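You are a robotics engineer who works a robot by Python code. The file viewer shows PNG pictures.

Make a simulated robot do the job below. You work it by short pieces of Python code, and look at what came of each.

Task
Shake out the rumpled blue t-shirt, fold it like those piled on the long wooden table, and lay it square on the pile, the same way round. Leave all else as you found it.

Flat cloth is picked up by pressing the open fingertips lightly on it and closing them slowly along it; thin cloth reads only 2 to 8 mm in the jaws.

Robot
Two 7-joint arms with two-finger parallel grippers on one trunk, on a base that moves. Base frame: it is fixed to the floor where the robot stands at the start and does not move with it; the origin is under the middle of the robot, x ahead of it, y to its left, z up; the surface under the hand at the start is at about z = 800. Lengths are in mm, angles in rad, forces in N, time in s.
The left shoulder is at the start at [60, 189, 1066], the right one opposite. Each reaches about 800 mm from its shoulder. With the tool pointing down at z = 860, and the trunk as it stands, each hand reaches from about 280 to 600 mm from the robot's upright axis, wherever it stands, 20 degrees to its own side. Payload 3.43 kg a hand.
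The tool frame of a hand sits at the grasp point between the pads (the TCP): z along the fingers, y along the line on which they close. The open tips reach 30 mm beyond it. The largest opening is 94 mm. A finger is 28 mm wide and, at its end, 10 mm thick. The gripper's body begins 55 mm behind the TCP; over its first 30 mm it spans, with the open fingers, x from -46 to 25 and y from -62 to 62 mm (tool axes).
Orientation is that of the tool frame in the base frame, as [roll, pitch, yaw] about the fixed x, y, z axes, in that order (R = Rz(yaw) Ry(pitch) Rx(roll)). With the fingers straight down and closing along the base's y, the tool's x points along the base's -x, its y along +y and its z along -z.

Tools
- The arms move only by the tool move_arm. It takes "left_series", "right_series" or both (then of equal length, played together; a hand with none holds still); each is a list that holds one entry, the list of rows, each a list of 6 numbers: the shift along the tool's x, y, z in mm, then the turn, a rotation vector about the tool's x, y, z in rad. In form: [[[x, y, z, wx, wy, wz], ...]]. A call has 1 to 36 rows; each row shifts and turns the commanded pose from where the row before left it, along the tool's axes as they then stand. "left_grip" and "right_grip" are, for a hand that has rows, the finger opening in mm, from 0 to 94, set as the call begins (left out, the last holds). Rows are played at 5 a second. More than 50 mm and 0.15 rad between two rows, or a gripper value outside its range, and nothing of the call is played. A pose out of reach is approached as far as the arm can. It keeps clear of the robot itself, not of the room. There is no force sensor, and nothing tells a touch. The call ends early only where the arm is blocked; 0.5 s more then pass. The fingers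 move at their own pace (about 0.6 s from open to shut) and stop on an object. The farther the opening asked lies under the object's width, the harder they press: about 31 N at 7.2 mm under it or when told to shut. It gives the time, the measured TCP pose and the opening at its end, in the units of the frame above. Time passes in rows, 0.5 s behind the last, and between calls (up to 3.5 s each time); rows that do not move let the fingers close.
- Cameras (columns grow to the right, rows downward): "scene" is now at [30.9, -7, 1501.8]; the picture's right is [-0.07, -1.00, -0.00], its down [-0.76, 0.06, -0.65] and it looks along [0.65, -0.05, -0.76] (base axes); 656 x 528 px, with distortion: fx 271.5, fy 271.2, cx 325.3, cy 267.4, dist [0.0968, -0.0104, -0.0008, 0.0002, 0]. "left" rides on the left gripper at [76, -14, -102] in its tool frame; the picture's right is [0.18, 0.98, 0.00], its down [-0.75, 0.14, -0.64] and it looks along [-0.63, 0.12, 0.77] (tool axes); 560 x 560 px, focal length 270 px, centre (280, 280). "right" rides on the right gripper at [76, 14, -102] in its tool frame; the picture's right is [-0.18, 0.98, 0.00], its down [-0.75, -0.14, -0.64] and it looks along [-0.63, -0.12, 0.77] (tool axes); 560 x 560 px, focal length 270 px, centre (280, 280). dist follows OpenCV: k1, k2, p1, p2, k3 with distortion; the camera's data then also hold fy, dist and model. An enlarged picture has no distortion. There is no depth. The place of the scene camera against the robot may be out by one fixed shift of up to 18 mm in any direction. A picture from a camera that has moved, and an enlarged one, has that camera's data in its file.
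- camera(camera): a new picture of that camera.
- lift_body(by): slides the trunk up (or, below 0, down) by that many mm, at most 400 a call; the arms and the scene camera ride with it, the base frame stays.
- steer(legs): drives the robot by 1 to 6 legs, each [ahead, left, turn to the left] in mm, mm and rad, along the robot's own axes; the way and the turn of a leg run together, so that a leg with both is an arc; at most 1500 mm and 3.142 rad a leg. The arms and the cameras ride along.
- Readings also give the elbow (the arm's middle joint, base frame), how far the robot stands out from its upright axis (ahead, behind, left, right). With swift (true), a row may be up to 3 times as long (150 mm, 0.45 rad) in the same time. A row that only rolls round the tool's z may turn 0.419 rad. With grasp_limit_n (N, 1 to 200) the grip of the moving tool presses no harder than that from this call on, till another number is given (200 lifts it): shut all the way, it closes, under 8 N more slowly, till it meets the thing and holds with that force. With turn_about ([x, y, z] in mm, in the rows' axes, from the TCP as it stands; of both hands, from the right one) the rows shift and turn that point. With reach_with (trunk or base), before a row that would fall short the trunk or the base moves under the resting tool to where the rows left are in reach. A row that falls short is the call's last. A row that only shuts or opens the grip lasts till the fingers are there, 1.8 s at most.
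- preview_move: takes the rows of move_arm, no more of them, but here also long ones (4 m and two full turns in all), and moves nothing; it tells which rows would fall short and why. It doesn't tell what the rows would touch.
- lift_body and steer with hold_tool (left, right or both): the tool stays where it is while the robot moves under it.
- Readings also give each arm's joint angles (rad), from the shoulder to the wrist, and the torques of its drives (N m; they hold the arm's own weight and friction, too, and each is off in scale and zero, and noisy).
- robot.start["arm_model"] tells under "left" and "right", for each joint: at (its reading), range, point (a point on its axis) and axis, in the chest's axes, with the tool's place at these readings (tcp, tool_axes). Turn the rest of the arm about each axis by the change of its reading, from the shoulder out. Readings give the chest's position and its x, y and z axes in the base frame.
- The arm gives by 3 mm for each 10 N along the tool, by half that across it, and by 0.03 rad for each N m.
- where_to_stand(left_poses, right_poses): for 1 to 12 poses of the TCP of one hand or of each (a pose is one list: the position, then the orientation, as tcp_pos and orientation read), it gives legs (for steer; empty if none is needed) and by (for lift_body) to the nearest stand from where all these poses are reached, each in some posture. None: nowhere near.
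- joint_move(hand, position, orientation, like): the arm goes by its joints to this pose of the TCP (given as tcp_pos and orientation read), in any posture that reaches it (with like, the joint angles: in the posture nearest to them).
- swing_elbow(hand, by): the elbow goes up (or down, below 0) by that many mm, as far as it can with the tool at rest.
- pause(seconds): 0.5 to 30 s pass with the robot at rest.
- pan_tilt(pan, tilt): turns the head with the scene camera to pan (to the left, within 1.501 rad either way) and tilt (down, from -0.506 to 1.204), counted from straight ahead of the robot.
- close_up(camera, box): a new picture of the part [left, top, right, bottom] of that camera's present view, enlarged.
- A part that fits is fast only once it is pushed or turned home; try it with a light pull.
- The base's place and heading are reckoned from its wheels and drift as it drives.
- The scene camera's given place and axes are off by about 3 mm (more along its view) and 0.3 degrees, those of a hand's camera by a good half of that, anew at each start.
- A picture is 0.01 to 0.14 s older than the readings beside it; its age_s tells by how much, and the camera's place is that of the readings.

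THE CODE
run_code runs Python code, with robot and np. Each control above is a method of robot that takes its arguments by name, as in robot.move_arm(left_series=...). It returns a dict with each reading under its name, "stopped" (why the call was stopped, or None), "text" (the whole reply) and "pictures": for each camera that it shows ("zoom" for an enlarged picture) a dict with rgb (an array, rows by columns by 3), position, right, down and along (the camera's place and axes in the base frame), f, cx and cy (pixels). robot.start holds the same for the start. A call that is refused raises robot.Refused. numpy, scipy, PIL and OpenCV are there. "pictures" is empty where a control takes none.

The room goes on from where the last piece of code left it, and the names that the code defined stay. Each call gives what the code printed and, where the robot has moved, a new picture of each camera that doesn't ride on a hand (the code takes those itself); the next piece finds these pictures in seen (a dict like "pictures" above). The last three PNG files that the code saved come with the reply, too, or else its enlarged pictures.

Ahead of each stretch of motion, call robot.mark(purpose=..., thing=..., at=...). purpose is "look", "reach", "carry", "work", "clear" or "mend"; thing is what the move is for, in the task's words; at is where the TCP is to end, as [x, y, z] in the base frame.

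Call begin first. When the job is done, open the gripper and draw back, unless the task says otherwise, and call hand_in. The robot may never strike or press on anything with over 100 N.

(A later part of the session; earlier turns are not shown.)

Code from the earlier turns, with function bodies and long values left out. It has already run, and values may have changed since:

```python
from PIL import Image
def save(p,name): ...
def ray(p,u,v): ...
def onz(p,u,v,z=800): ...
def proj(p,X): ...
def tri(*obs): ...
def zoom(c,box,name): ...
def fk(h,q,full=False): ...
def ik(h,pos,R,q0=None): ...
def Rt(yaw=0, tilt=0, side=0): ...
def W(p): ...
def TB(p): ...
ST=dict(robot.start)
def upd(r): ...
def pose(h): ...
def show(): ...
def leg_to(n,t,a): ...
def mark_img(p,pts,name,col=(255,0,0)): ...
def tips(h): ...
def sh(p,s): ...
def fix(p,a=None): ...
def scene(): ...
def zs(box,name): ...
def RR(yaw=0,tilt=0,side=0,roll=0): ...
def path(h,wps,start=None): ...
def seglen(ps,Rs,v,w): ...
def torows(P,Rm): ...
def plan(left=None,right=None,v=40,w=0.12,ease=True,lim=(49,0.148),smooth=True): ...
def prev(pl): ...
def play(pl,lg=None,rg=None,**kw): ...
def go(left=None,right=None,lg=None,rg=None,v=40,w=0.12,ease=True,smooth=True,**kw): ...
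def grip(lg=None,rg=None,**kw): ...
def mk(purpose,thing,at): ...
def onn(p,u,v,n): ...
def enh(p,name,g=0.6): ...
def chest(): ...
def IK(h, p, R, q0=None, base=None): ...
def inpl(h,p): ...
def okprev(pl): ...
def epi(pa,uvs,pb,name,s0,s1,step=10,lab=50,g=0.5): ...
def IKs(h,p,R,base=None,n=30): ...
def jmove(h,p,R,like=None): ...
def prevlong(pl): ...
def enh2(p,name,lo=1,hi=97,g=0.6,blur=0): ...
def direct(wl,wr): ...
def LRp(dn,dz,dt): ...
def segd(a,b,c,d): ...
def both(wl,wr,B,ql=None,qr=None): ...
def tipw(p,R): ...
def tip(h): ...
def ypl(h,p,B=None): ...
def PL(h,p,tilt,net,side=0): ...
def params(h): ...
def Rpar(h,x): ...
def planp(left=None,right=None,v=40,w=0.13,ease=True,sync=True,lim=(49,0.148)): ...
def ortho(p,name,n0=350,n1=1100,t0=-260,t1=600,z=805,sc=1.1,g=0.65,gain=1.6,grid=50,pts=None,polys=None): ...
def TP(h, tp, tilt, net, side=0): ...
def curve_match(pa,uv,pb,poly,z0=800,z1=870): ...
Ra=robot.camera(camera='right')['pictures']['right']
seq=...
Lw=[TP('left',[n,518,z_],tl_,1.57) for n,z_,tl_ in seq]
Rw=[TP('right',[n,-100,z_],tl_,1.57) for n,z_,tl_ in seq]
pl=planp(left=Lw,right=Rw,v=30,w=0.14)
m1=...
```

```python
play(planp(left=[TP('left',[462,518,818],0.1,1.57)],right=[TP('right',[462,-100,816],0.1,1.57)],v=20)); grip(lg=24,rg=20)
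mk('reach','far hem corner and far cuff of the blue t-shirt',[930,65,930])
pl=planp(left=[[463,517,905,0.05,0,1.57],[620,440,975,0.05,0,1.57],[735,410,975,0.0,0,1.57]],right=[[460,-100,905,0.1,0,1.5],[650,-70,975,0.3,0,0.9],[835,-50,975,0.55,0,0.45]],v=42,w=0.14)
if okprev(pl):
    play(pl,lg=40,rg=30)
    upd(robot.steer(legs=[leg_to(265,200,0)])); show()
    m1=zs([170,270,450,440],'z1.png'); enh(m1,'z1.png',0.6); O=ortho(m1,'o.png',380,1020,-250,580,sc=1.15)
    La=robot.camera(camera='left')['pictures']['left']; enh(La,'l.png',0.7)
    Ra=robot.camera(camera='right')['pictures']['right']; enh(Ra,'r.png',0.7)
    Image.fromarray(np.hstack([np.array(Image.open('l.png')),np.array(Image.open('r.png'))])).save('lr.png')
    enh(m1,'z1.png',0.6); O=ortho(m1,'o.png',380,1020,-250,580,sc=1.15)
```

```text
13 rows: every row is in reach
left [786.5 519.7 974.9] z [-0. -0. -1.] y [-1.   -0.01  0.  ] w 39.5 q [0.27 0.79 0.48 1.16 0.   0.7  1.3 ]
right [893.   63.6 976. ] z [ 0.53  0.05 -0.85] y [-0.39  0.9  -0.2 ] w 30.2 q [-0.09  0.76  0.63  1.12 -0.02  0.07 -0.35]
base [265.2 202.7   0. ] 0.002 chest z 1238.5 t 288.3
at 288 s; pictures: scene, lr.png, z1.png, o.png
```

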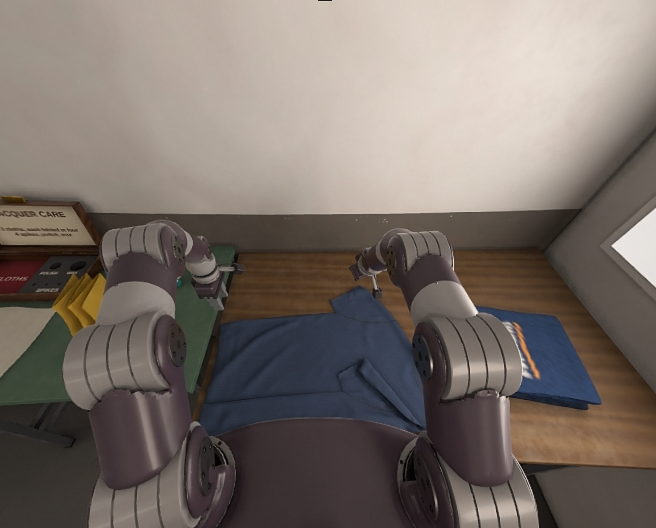

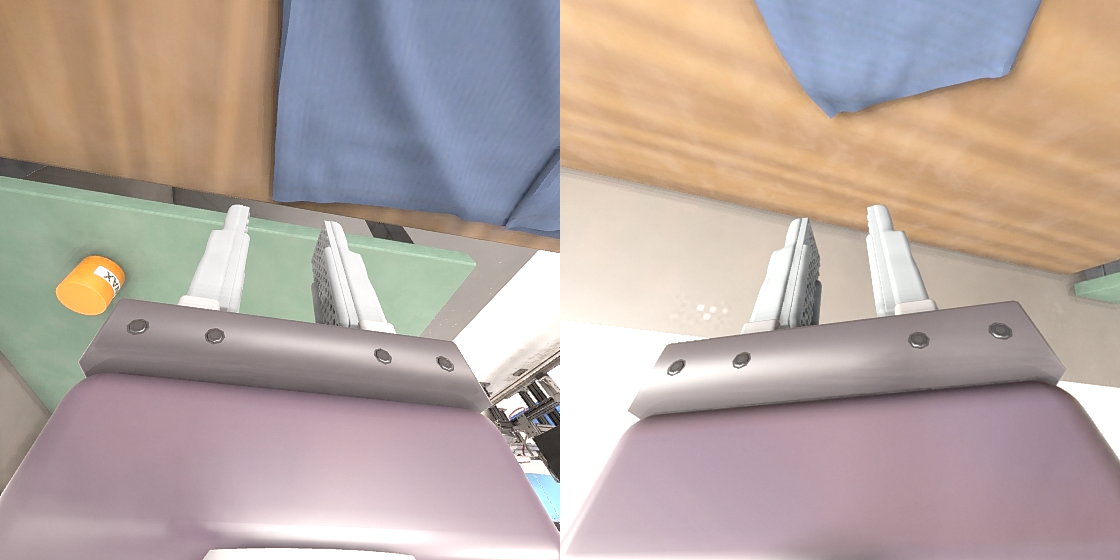

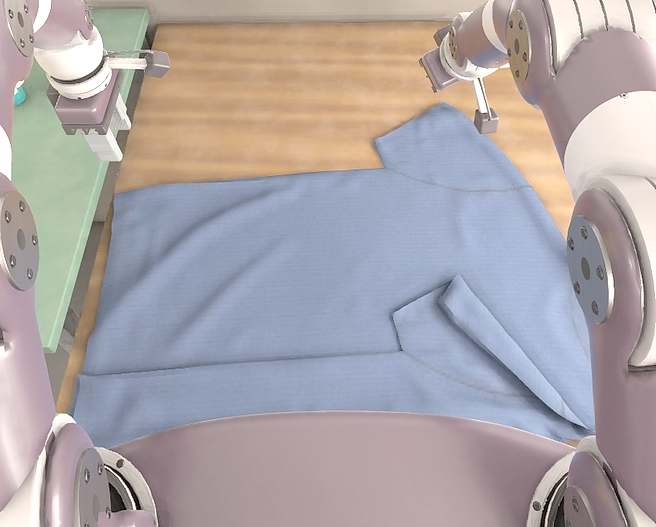

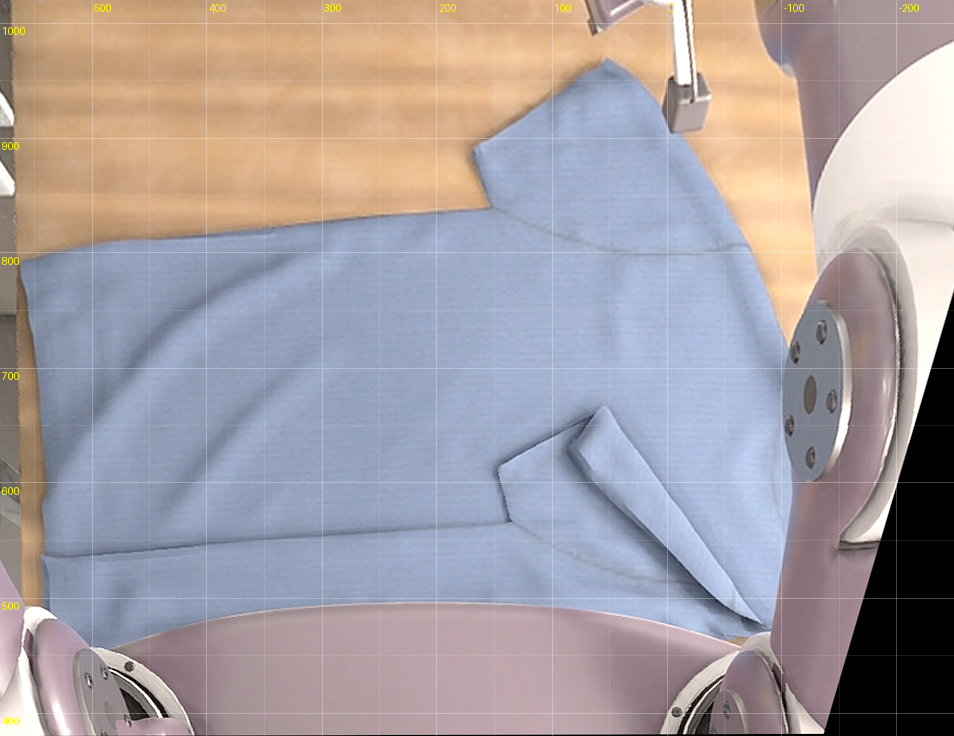

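```python
X,e=tri((La,473,260),(m1,56,349)); print('green corner',TB(X),e)
print(TB(onz(La,275,201,806)),TB(onz(Ra,274,118,806)),TB(onz(Ra,448,75,806)))
def tw(p,R): return (np.array(p,float)-TB(R[:,2])*30,R)
RL=RR(1.57+0.1,0); RRt=RR(0.42,0.5)
pl=plan(left=[tw([786,522,850],RL),tw([786,522,800],RL)],right=[tw([928,45,855],RRt),tw([929,45,804.5],RRt)],v=30)
if okprev(pl):
    play(pl,lg=62,rg=64); show()
    l2=zoom('left',[180,120,380,320],'z1.png'); enh2(l2,'z1.png',0.5,90,0.9)
    r2=zoom('right',[180,120,380,320],'z2.png'); enh2(r2,'z2.png',0.5,90,0.9)
```

```text
green corner [558.518 571.492 834.762] [3.3, 3.3]
[782.965 562.522 806.   ] [963.933  58.842 806.   ] [885.911 172.497 806.   ]
7 rows: every row is in reach
left [785.7 522.5 832.9] z [ 0.  0. -1.] y [-1.   -0.09 -0.  ] w 61.5 q [ 0.28  1.2   0.46  0.91 -0.01  0.56  1.4 ]
right [917.6  38.2 834.6] z [ 0.44  0.2  -0.87] y [-0.41  0.91  0.01] w 64.3 q [ 0.03  1.33  0.62  0.43  0.65  0.36 -1.01]
base [265.1 202.6   0. ] 0.002 chest z 1239.9 t 290.0
at 290 s; pictures: scene, z1.png, z2.png
```

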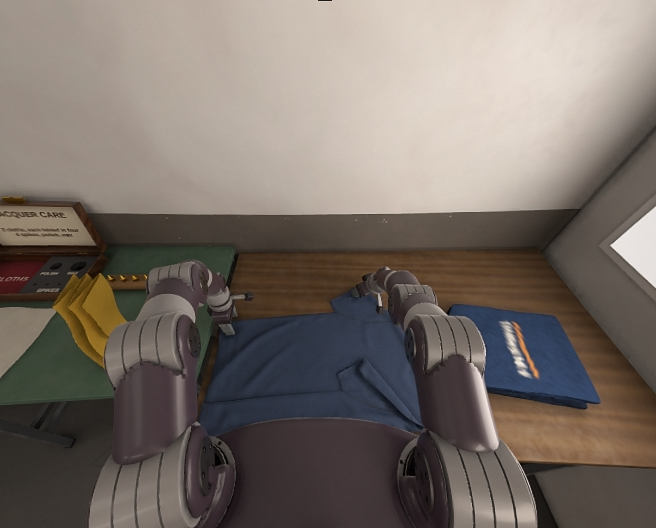

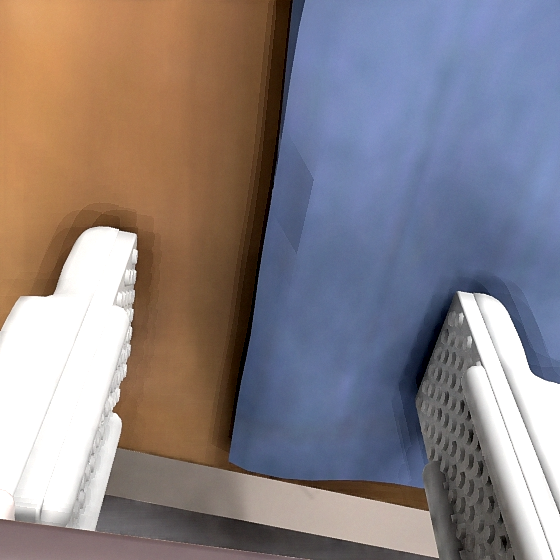

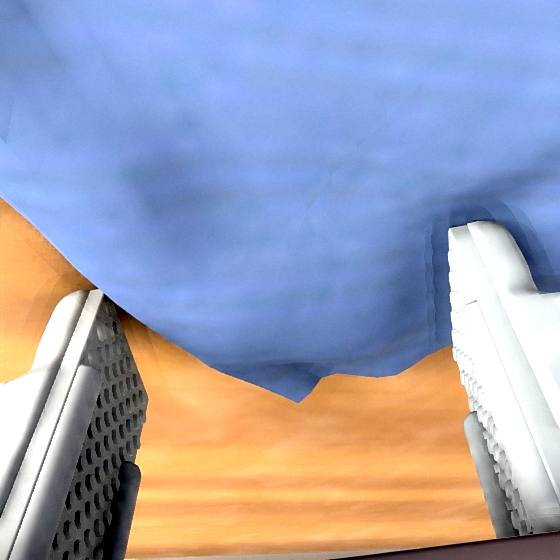

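```python
grip(lg=0,rg=0,grasp_limit_n=28); print(ST['left_width'],ST['right_width'])
mk('work','fold the far side of the blue t-shirt',[790,522,870])
pl=plan(left=[tw([795,522,838],RL)],right=[tw([925,45,880],RR(0.35,0.55))],v=25)
play(pl,lg=0,rg=0,grasp_limit_n=200); show()
l2=zoom('left',[160,80,420,340],'z1.png'); enh2(l2,'z1.png',0.5,90,0.9)
r2=zoom('right',[150,80,410,340],'z2.png'); enh2(r2,'z2.png',0.5,90,0.9)
```

```text
3.3 5.2
left [796.1 519.9 866. ] z [ 0. -0. -1.] y [-1.   -0.09 -0.  ] w 3.3 q [0.27 1.12 0.46 0.95 0.01 0.61 1.39]
right [910.4  39.4 901.5] z [ 0.48  0.17 -0.86] y [-0.35  0.94 -0.01] w 4.9 q [ 0.02  0.96  0.85  0.59  0.7   0.28 -1.  ]
base [265.1 202.6   0. ] 0.002 chest z 1239.7 t 292.9
at 293 s; pictures: scene, z1.png, z2.png
```

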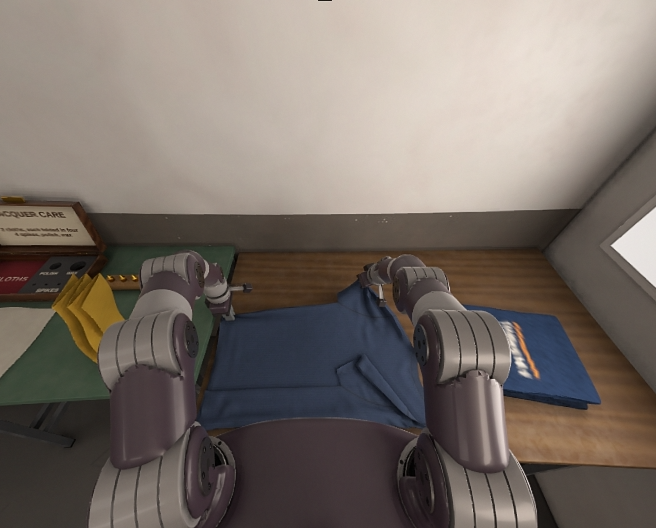

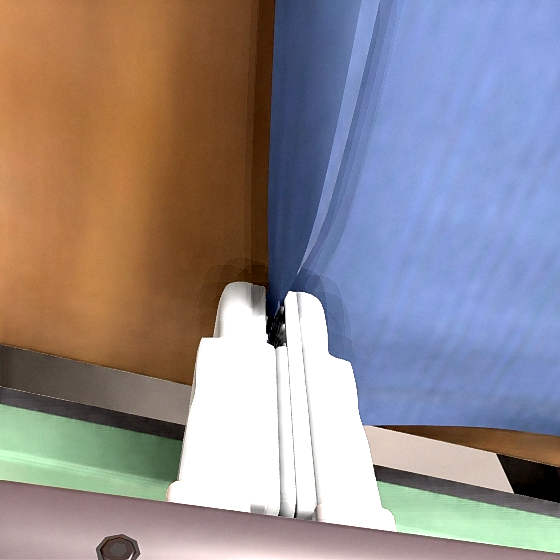

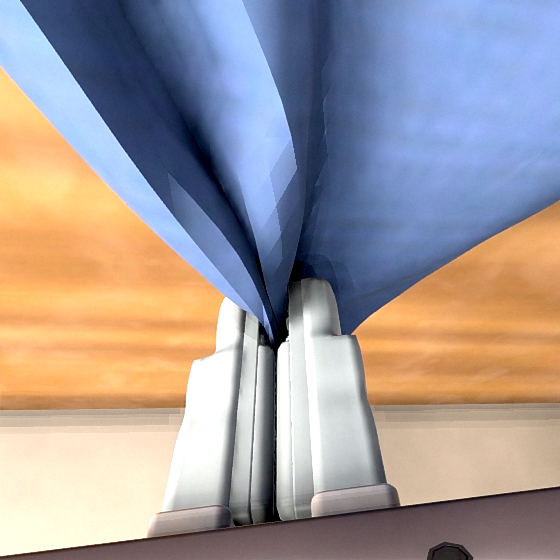

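```python
Lw=[tw([778,521,850],RR(1.62,0)),tw([738,520,864],RR(1.57,0)),tw([695,520,850],RR(1.57,0)),tw([668,520,822],RR(1.57,0))]
Rw=[tw([865,45,935],RR(0.25,0.6)),tw([755,45,982],RR(0.1,0.5)),tw([635,45,945],RR(0,0.35)),tw([555,45,845],RR(-0.1,0.2))]
pl=plan(left=Lw,right=Rw,v=28)
if okprev(pl):
    mk('work','fold the far side of the blue t-shirt',Rw[-1][0])
    play(pl); show()
    m1=zs([170,270,450,440],'z1.png'); enh(m1,'z1.png',0.6); O=ortho(m1,'o.png',380,900,-250,580,z=812,sc=1.15)
    Ra=robot.camera(camera='right')['pictures']['right']; enh(Ra,'r.png',0.7)
```

```text
18 rows: every row is in reach
left [667.6 520.9 850.3] z [-0.  0. -1.] y [-1. -0.  0.] w 3.3 q [ 0.36  0.82  0.74  1.38 -0.02  0.21  1.22]
right [548.6  48.2 873.9] z [ 0.2  -0.01 -0.98] y [0.1  0.99 0.01] w 4.8 q [-0.21  0.04  1.63  1.52  0.23 -0.24  0.08]
base [265.1 202.6   0. ] 0.002 chest z 1237.1 t 297.4
at 298 s; pictures: scene, z1.png, o.png, r.png
```

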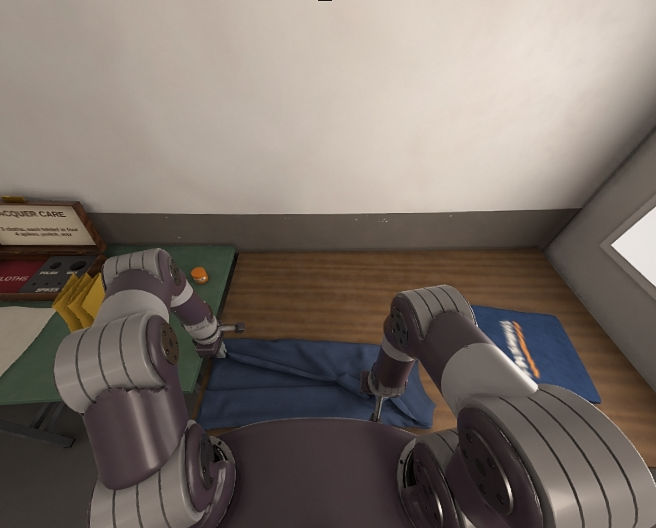

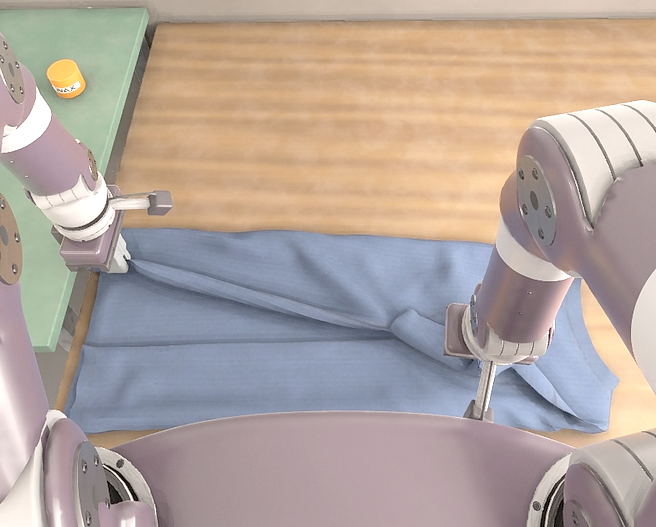

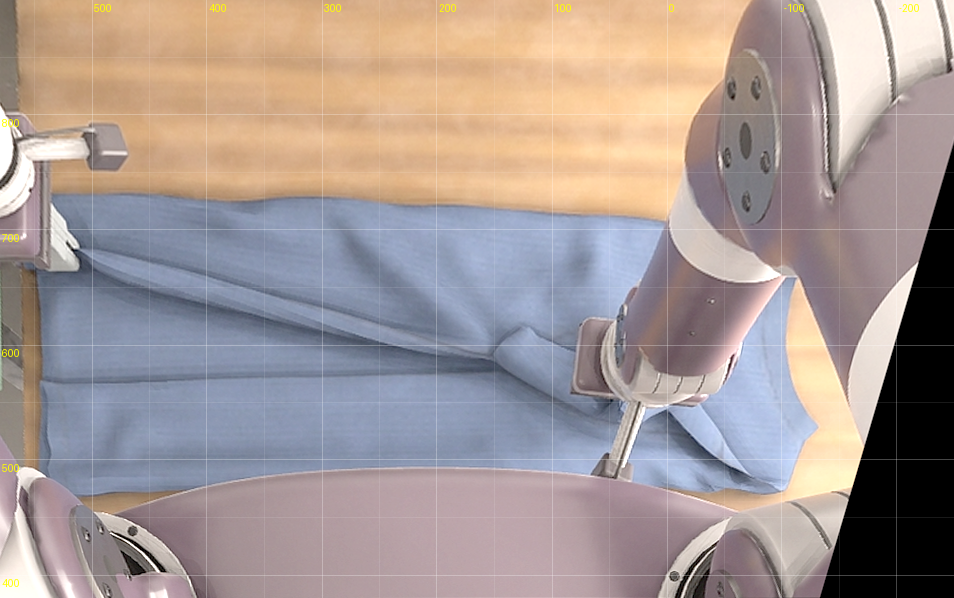

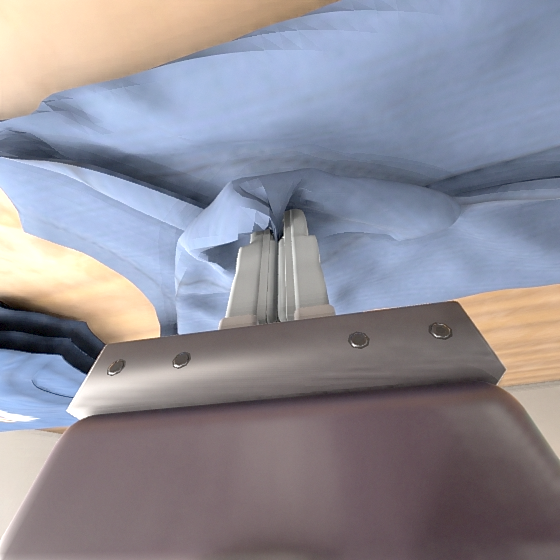

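```python
Rw=[tw([630,45,925],RR(0,0.3)),tw([720,45,955],RR(0.05,0.45)),tw([775,45,940],RR(0.05,0.5)),tw([715,45,945],RR(0.05,0.5)),tw([645,42,905],RR(0,0.5)),tw([606,40,845],RR(0,0.5))]
pl=plan(right=Rw,v=30)
if okprev(pl):
    mk('mend','widen the far fold of the blue t-shirt',Rw[-1][0])
    play(pl); show()
    m1=zs([170,270,450,440],'z1.png'); enh(m1,'z1.png',0.6); O=ortho(m1,'o.png',380,900,-250,580,z=810,sc=1.15)
    Ra=robot.camera(camera='right')['pictures']['right']; enh(Ra,'r.png',0.7)
```

```text
17 rows: every row is in reach
left [667.  521.3 850.6] z [-0.  0. -1.] y [-1. -0.  0.] w 3.3 q [ 0.36  0.83  0.71  1.4  -0.02  0.2   1.22]
right [590.9  40.7 872.5] z [ 0.48 -0.01 -0.88] y [ 0.    1.   -0.01] w 4.8 q [-0.17  0.3   1.47  1.6   0.13 -0.73  0.05]
base [265.1 202.6   0. ] 0.002 chest z 1236.7 t 301.5
at 301 s; pictures: scene, z1.png, o.png, r.png
```

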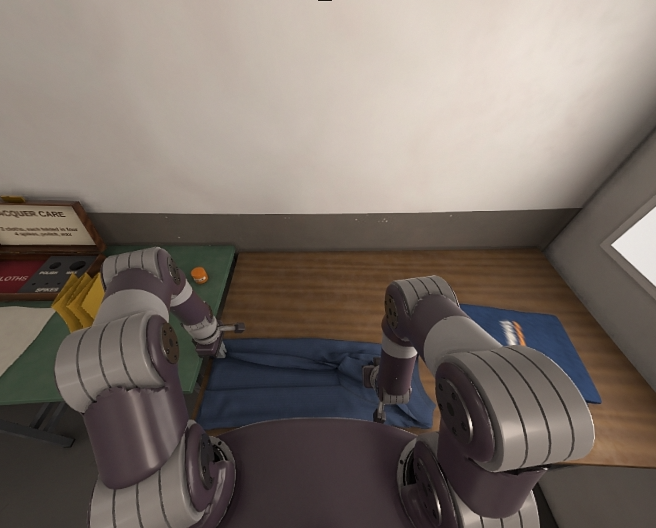

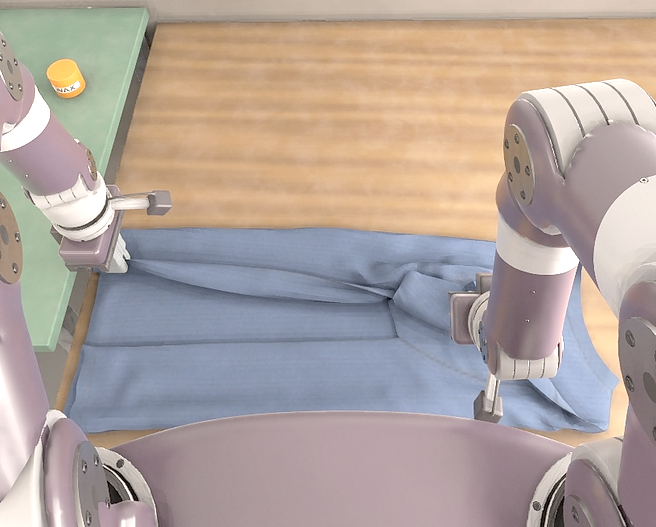

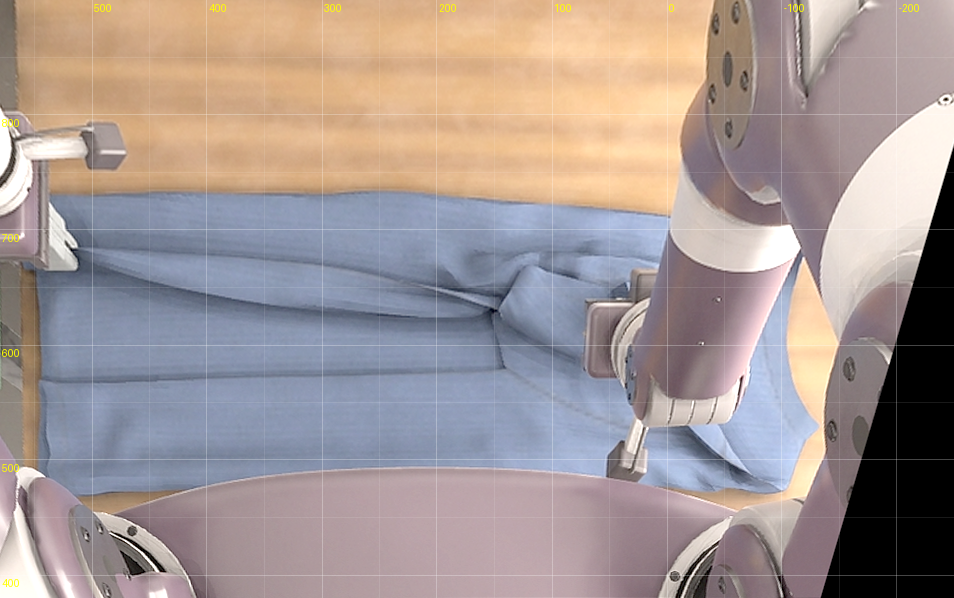

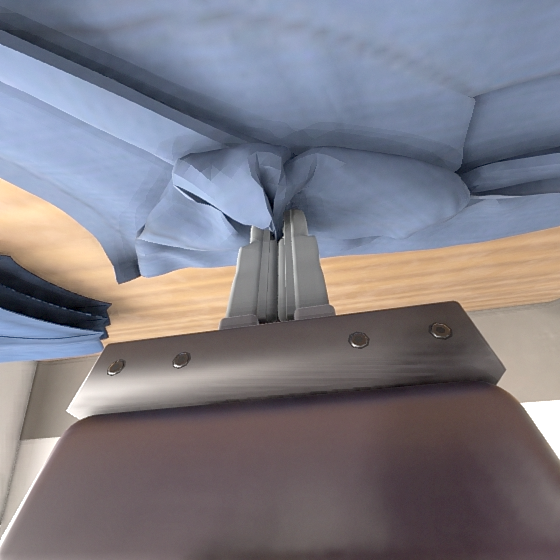

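```python
Rw=[tw([680,42,925],RR(0.05,0.5)),tw([790,45,950],RR(0.15,0.55)),tw([885,42,905],RR(0.3,0.55))]
pl=plan(right=Rw,v=32)
if okprev(pl):
    mk('mend','widen the far fold of the blue t-shirt',Rw[-1][0])
    play(pl); show()
    m1=zs([170,270,450,440],'z1.png'); enh(m1,'z1.png',0.6); O=ortho(m1,'o.png',380,1000,-250,580,z=810,sc=1.15)
    Ra=robot.camera(camera='right')['pictures']['right']; enh(Ra,'r.png',0.7)
```

```text
12 rows: every row is in reach
left [667.2 520.8 850.6] z [-0.  0. -1.] y [-1. -0.  0.] w 3.3 q [ 0.36  0.83  0.71  1.4  -0.    0.2   1.21]
right [872.5  34.2 926.5] z [ 0.5   0.15 -0.85] y [-0.29  0.96  0.  ] w 4.8 q [ 0.02  1.    0.27  1.43 -1.06 -0.19  0.78]
base [265.1 202.6   0. ] 0.002 chest z 1236.7 t 304.3
at 305 s; pictures: scene, z1.png, o.png, r.png
```

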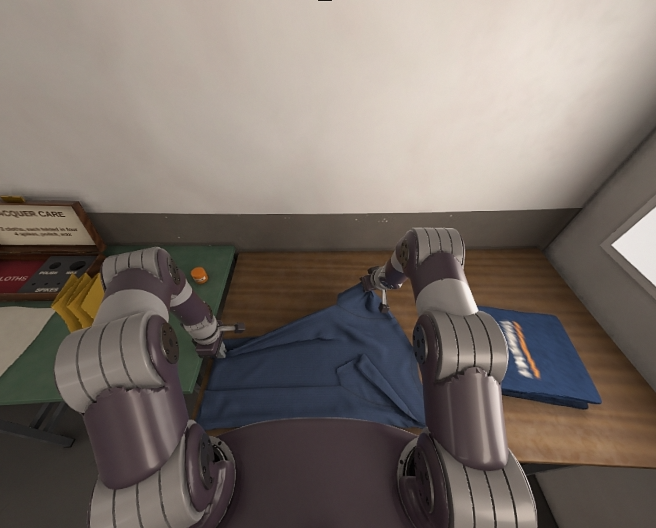

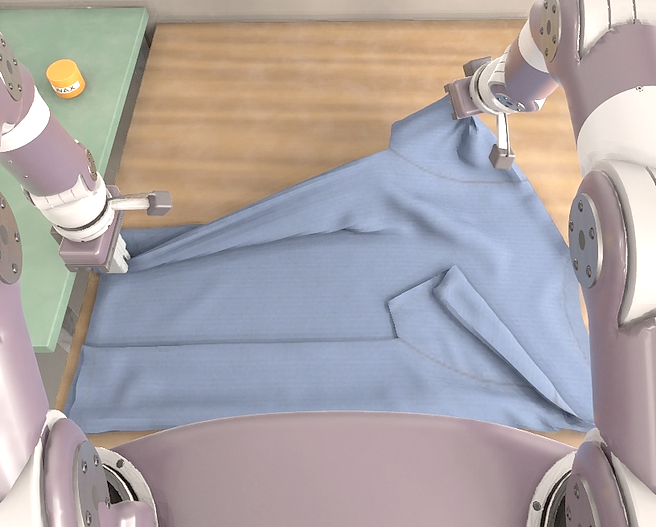

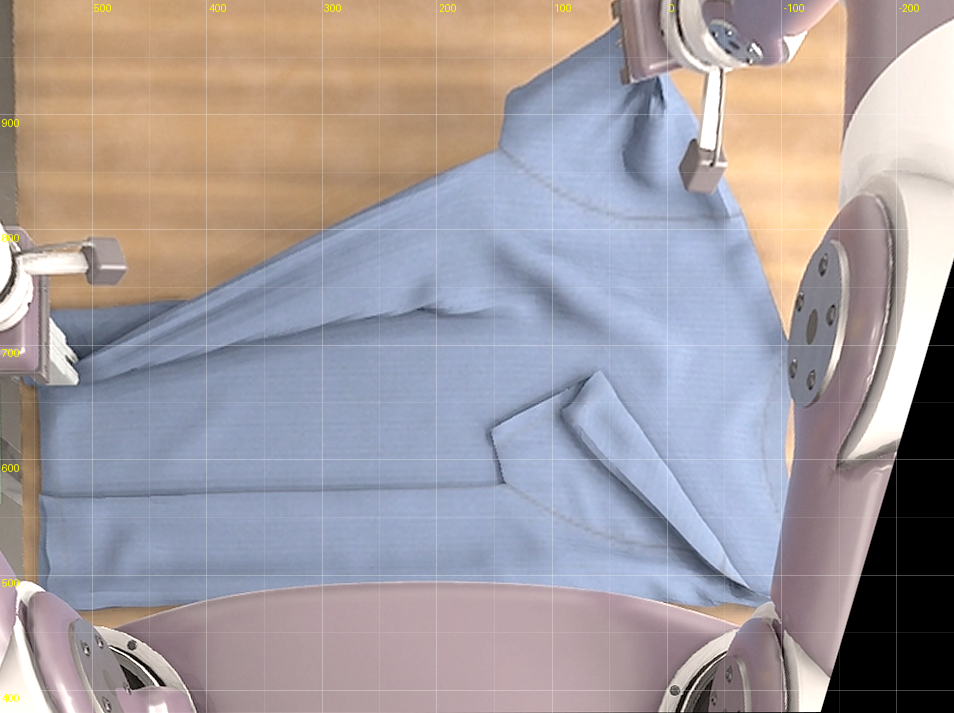

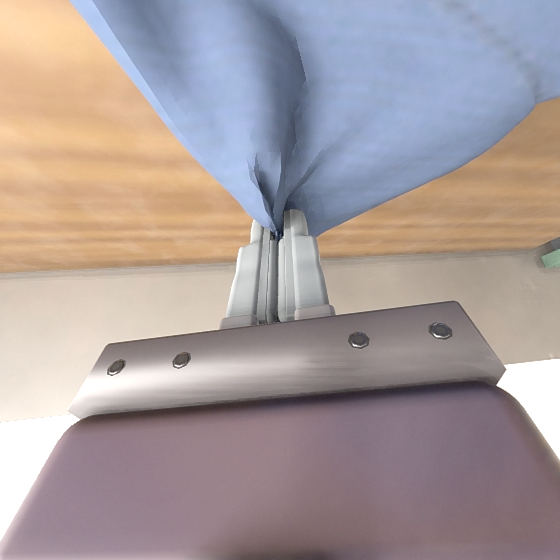

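```python
Lw=[tw([740,520,862],RR(1.57,0)),tw([752,521,865],RR(1.57,0)),tw([710,521,858],RR(1.57,0)),tw([674,521,822],RR(1.57,0))]
Rw=[tw([830,36,935],RR(0.2,0.55)),tw([742,30,958],RR(0.1,0.55)),tw([655,28,925],RR(0,0.55)),tw([603,28,848],RR(0,0.55))]
pl=plan(left=Lw,right=Rw,v=26)
if okprev(pl):
    mk('work','fold the far side of the blue t-shirt',Rw[-1][0])
    play(pl); show()
    m1=zs([170,270,450,440],'z1.png'); enh(m1,'z1.png',0.6); O=ortho(m1,'o.png',380,900,-250,580,z=810,sc=1.15)
    Ra=robot.camera(camera='right')['pictures']['right']; enh(Ra,'r.png',0.7)
```

```text
15 rows: every row is in reach
left [673.6 521.4 851.9] z [-0.  0. -1.] y [-1. -0.  0.] w 3.3 q [ 0.36  0.82  0.75  1.34 -0.01  0.24  1.22]
right [585.3  26.7 876.1] z [ 0.52  0.   -0.86] y [-0.  1.  0.] w 4.8 q [-0.09  0.33  1.46  1.65  0.06 -0.84  0.04]
base [265.1 202.6   0. ] 0.002 chest z 1238.3 t 308.2
at 308 s; pictures: scene, z1.png, o.png, r.png
```

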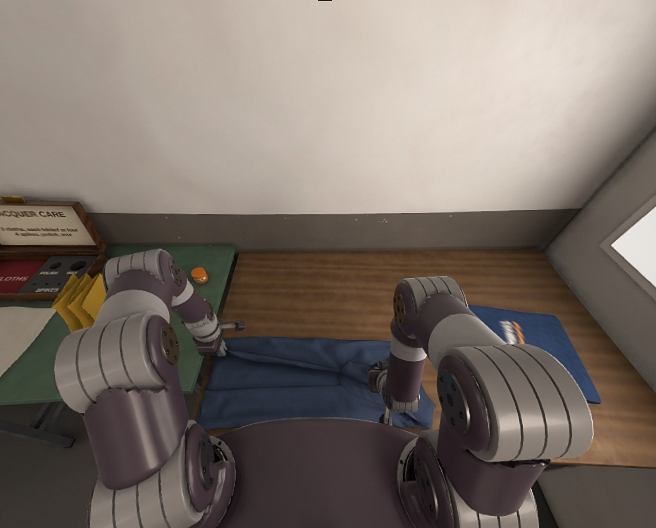

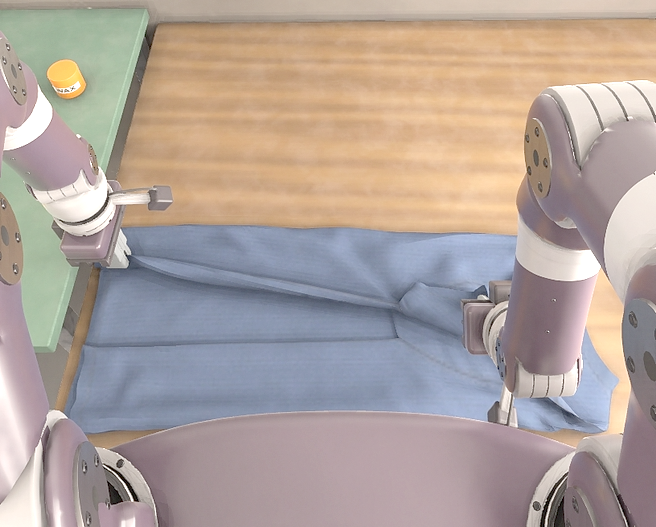

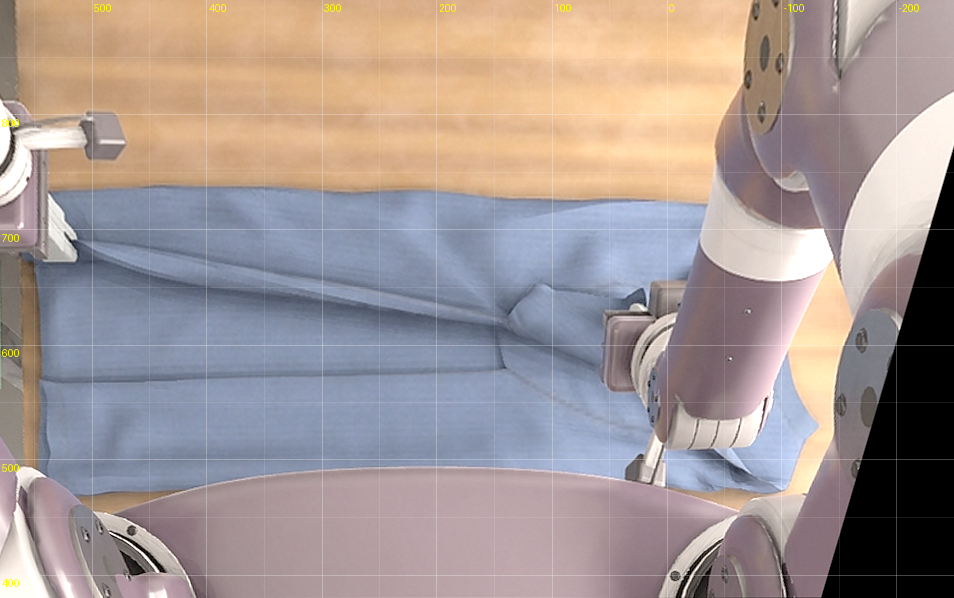

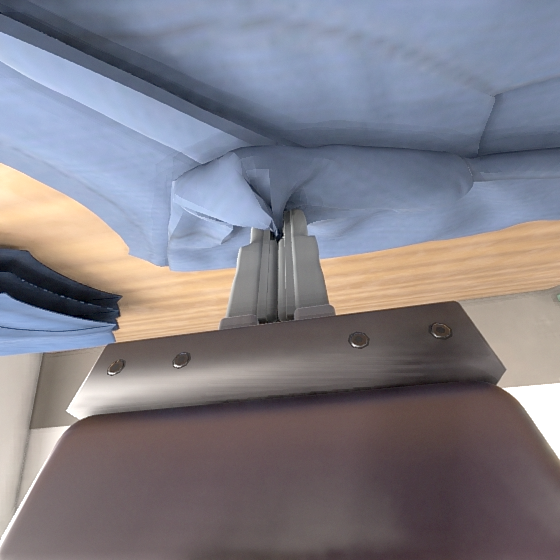

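```python
show()
p=scene()
```

```text
left [673.6 521.4 851.9] z [-0.  0. -1.] y [-1. -0.  0.] w 3.3 q [ 0.36  0.82  0.75  1.34 -0.01  0.24  1.22]
right [585.3  26.7 876.1] z [ 0.52  0.   -0.86] y [-0.  1.  0.] w 4.8 q [-0.09  0.33  1.46  1.65  0.06 -0.84  0.04]
base [265.1 202.6   0. ] 0.002 chest z 1238.3 t 308.2
at 308 s; pictures: none, as the robot has not moved
```

```python
p=scene(); enh(p,'s.png',0.7)
ortho(p,'o.png',n0=380,n1=950,t0=-620,t1=620,z=808,sc=1.0)
z=zs([60,100,500,400],'z.png')
```

```text
at 308 s; pictures: s.png, o.png, z.png
```

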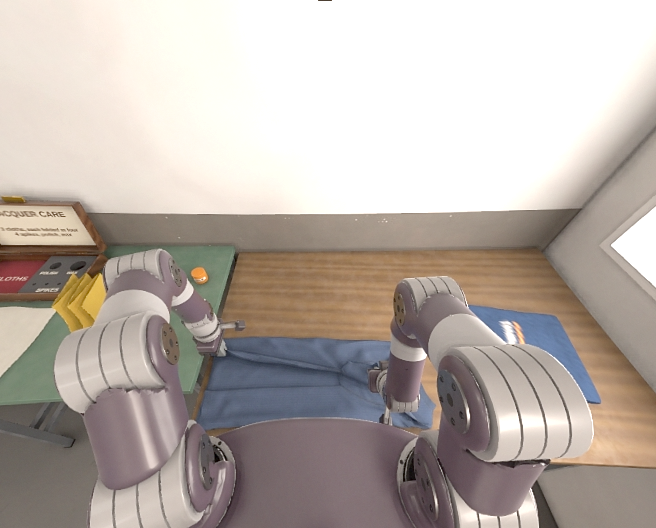

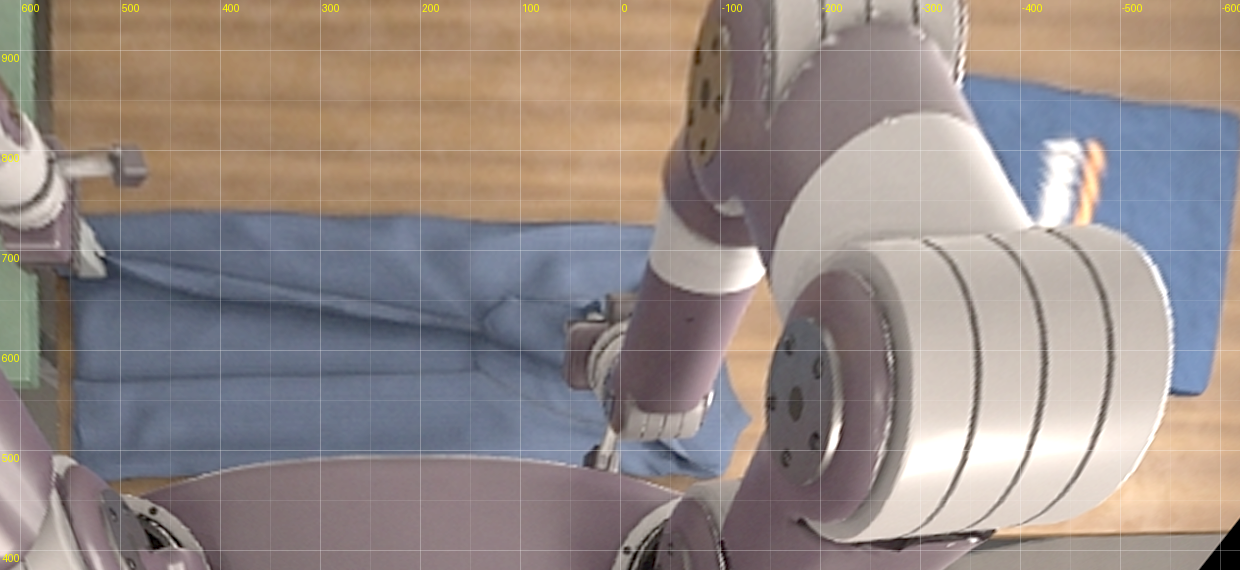

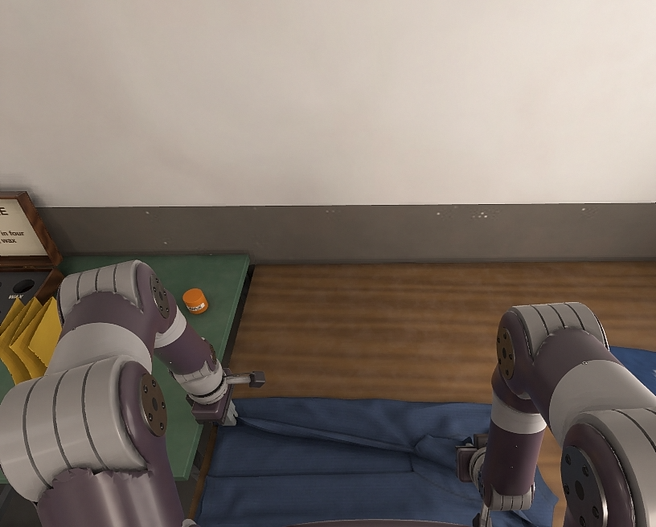

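```python
L=robot.camera(camera='left')['pictures']['left']; R_=robot.camera(camera='right')['pictures']['right']
enh(L,'l.png',0.6); enh(R_,'r.png',0.6)
z=zs([180,300,460,460],'z.png'); enh(z,'z.png',0.6)
```

```text
at 308 s; pictures: l.png, r.png, z.png
```

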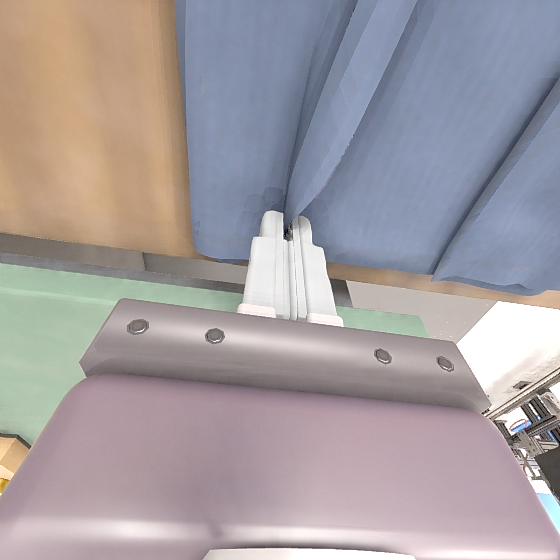

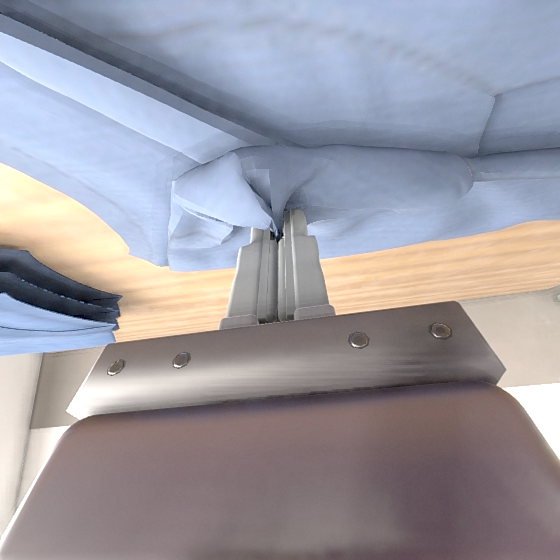

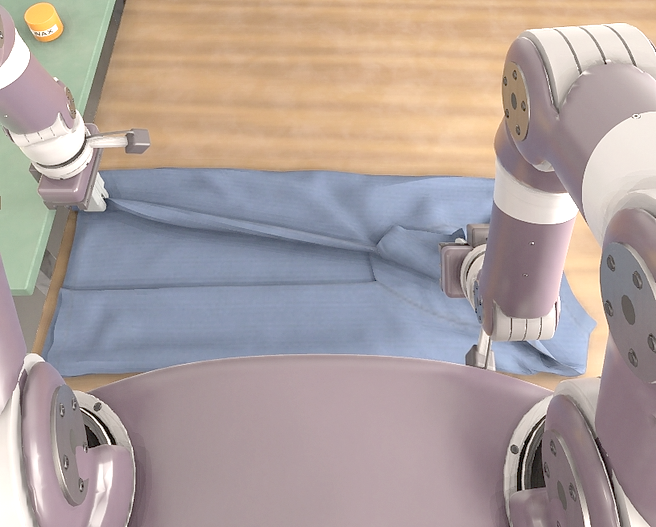

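```python
ql0=[0,0.6,0.8,1.4,0,0.3,0]; 
def test(B,near,far,R,hn='left',Rf=None):
    Rf=R if Rf is None else Rf
    wl,wr=((near,R),(far,Rf)) if hn=='left' else ((far,Rf),(near,R))
    ql,el,qr,er,dm=both(wl,wr,B,ql0,ql0)
    return np.round(ql,2),np.round(el,1),np.round(qr,2),np.round(er,1),round(dm)
for B in [(190,-200,0.5,1238),(200,-150,0.5,1238),(220,-250,0.7,1238),(200,-100,0.3,1238),(220,-150,0.6,1238),(180,-85,0,1238)]:
    print(B)
    print('  start',test(B,[500,-85,830],[700,-85,830],RR()))
    print('  up   ',test(B,[500,-60,1100],[700,-60,1100],RR()))
    print('  up2  ',test(B,[500,60,1130],[700,60,1130],RR()))
    print('  end1 ',test(B,[500,200,850],[700,200,850],RR(side=-0.6)))
    print('  end2 ',test(B,[500,300,850],[700,300,850],RR(side=-0.6)))
```

```text
(190, -200, 0.5, 1238)
  start (array([-0.72,  0.84,  0.84,  1.27,  0.  ,  0.19,  0.22]), np.float64(0.0), array([-0.1 ,  1.09,  0.59,  1.  ,  0.  ,  0.46,  0.6 ]), np.float64(0.0), 150)
  up    (array([-0.65,  0.12,  0.63,  1.69,  0.  ,  0.7 ,  0.15]), np.float64(0.0), array([-0.15,  0.48,  0.49,  1.24,  0.  ,  0.93,  0.64]), np.float64(0.0), 154)
  up2   (array([-0.31,  0.08,  0.59,  1.68,  0.  ,  0.8 , -0.19]), np.float64(0.0), array([-0.32,  0.94, -0.21,  1.36,  0.  ,  0.96,  0.82]), np.float64(23.2), 154)
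  end1  (array([ 0.24,  1.55, -0.21,  1.35,  0.53,  0.96, -1.16]), np.float64(1.5), array([-0.55,  1.75, -0.21,  0.63, -0.32,  0.96,  1.15]), np.float64(138.1), 175)
  end2  (array([ 0.37,  1.58, -0.21,  1.18,  0.44,  0.96, -1.16]), np.float64(35.5), array([-0.61,  1.81, -0.21,  0.43, -0.29,  0.96,  1.17]), np.float64(193.2), 187)
(200, -150, 0.5, 1238)
  start (array([-0.86,  0.85,  0.83,  1.26,  0.  ,  0.21,  0.36]), np.float64(0.0), array([-0.01,  0.98,  0.7 ,  1.12,  0.  ,  0.35,  0.51]), np.float64(0.0), 151)
  up    (array([-0.8 ,  0.12,  0.63,  1.68,  0.  ,  0.71,  0.3 ]), np.float64(0.0), array([-0.07,  0.35,  0.56,  1.4 ,  0.  ,  0.84,  0.56]), np.float64(0.0), 155)
  up2   (array([-0.45,  0.03,  0.6 ,  1.74,  0.  ,  0.77, -0.05]), np.float64(0.0), array([-0.27,  0.85, -0.21,  1.5 ,  0.  ,  0.96,  0.77]), np.float64(8.6), 156)
  end1  (array([ 0.18,  1.07,  0.69,  0.94,  0.58,  0.93, -1.14]), np.float64(0.0), array([-0.52,  1.7 , -0.21,  0.76, -0.34,  0.96,  1.16]), np.float64(111.3), 174)
  end2  (array([ 0.33,  1.55, -0.21,  1.29,  0.47,  0.96, -1.18]), np.float64(15.4), array([-0.59,  1.77, -0.21,  0.54, -0.3 ,  0.96,  1.17]), np.float64(161.8), 181)
(220, -250, 0.7, 1238)
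  start (array([-0.75,  0.84,  0.84,  1.27,  0.  ,  0.19,  0.05]), np.float64(0.0), array([-0.01,  0.99,  0.69,  1.11,  0.  ,  0.36,  0.71]), np.float64(0.0), 171)
  up    (array([-0.68,  0.13,  0.63,  1.67,  0.  ,  0.71, -0.02]), np.float64(0.0), array([-0.06,  0.37,  0.55,  1.37,  0.  ,  0.86,  0.76]), np.float64(0.0), 167)
  up2   (array([-0.36,  0.15,  0.57,  1.58,  0.  ,  0.83, -0.34]), np.float64(0.0), array([-0.22,  0.9 , -0.21,  1.43,  0.  ,  0.96,  0.92]), np.float64(16.1), 166)
  end1  (array([ 0.11,  1.57, -0.21,  1.23,  0.48,  0.96, -1.15]), np.float64(23.9), array([-0.43,  1.73, -0.21,  0.67, -0.28,  0.96,  1.22]), np.float64(134.5), 184)
  end2  (array([ 0.22,  1.62, -0.21,  1.04,  0.4 ,  0.96, -1.16]), np.float64(60.5), array([-0.48,  1.8 , -0.21,  0.46, -0.25,  0.96,  1.23]), np.float64(190.3), 194)
(200, -100, 0.3, 1238)
  start (array([-0.85,  0.82,  0.85,  1.29,  0.  ,  0.17,  0.54]), np.float64(0.0), array([-0.13,  1.02,  0.65,  1.07,  0.  ,  0.4 ,  0.43]), np.float64(0.0), 130)
  up    (array([-0.78,  0.08,  0.64,  1.75,  0.  ,  0.68,  0.48]), np.float64(0.0), array([-0.18,  0.39,  0.53,  1.34,  0.  ,  0.87,  0.48]), np.float64(0.0), 147)
  up2   (array([-0.43, -0.08,  0.61,  1.89,  0.  ,  0.72,  0.13]), np.float64(0.0), array([-0.39,  0.87, -0.21,  1.48,  0.  ,  0.96,  0.69]), np.float64(10.6), 147)
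  end1  (array([ 0.33,  0.85,  0.98,  1.04,  0.7 ,  0.79, -1.25]), np.float64(0.0), array([-0.67,  1.71, -0.21,  0.76, -0.37,  0.96,  1.12]), np.float64(108.0), 170)
  end2  (array([ 0.51,  1.09,  0.66,  0.96,  0.49,  0.96, -1.21]), np.float64(0.0), array([-0.74,  1.78, -0.21,  0.54, -0.32,  0.96,  1.13]), np.float64(156.9), 174)
(220, -150, 0.6, 1238)
  start (array([-0.95,  0.84,  0.83,  1.27,  0.  ,  0.2 ,  0.35]), np.float64(0.0), array([0.08, 0.88, 0.8 , 1.22, 0.  , 0.24, 0.52]), np.float64(0.0), 162)
  up    (array([-0.88,  0.12,  0.63,  1.69,  0.  ,  0.7 ,  0.28]), np.float64(0.0), array([0.02, 0.23, 0.6 , 1.55, 0.  , 0.77, 0.58]), np.float64(0.0), 163)
  up2   (array([-0.54,  0.03,  0.6 ,  1.74,  0.  ,  0.77, -0.06]), np.float64(0.0), array([-0.2 ,  0.6 ,  0.15,  1.43,  0.  ,  0.96,  0.8 ]), np.float64(0.0), 164)
  end1  (array([ 0.09,  1.08,  0.68,  0.93,  0.57,  0.94, -1.14]), np.float64(0.0), array([-0.46,  1.67, -0.21,  0.86, -0.32,  0.96,  1.2 ]), np.float64(96.9), 178)
  end2  (array([ 0.23,  1.55, -0.21,  1.28,  0.47,  0.96, -1.18]), np.float64(16.9), array([-0.52,  1.75, -0.21,  0.61, -0.28,  0.96,  1.21]), np.float64(145.5), 183)
(180, -85, 0, 1238)
  start (array([-0.63,  0.77,  0.92,  1.37,  0.01,  0.09,  0.62]), np.float64(0.0), array([-0.39,  1.3 ,  0.39,  0.8 ,  0.  ,  0.65,  0.39]), np.float64(0.0), 90)
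  up    (array([-0.56, -0.01,  0.66,  1.87,  0.  ,  0.63,  0.56]), np.float64(0.0), array([-0.43,  0.94, -0.21,  1.44,  0.  ,  0.96,  0.43]), np.float64(3.6), 129)
  up2   (array([-0.17, -0.18,  0.61,  2.04, -0.  ,  0.67,  0.17]), np.float64(0.0), array([-0.63,  0.99, -0.21,  1.26,  0.  ,  0.96,  0.63]), np.float64(33.2), 125)
  end1  (array([ 0.68,  0.74,  1.12,  1.09,  0.71,  0.74, -1.34]), np.float64(0.0), array([-0.89,  1.77, -0.21,  0.58, -0.4 ,  0.96,  1.02]), np.float64(135.4), 160)
  end2  (array([ 0.87,  0.99,  0.76,  1.04,  0.48,  0.89, -1.29]), np.float64(0.0), array([-0.97,  1.82, -0.21,  0.42, -0.36,  0.96,  1.05]), np.float64(187.0), 169)
at 308 s; pictures: none, as the robot has not moved
```

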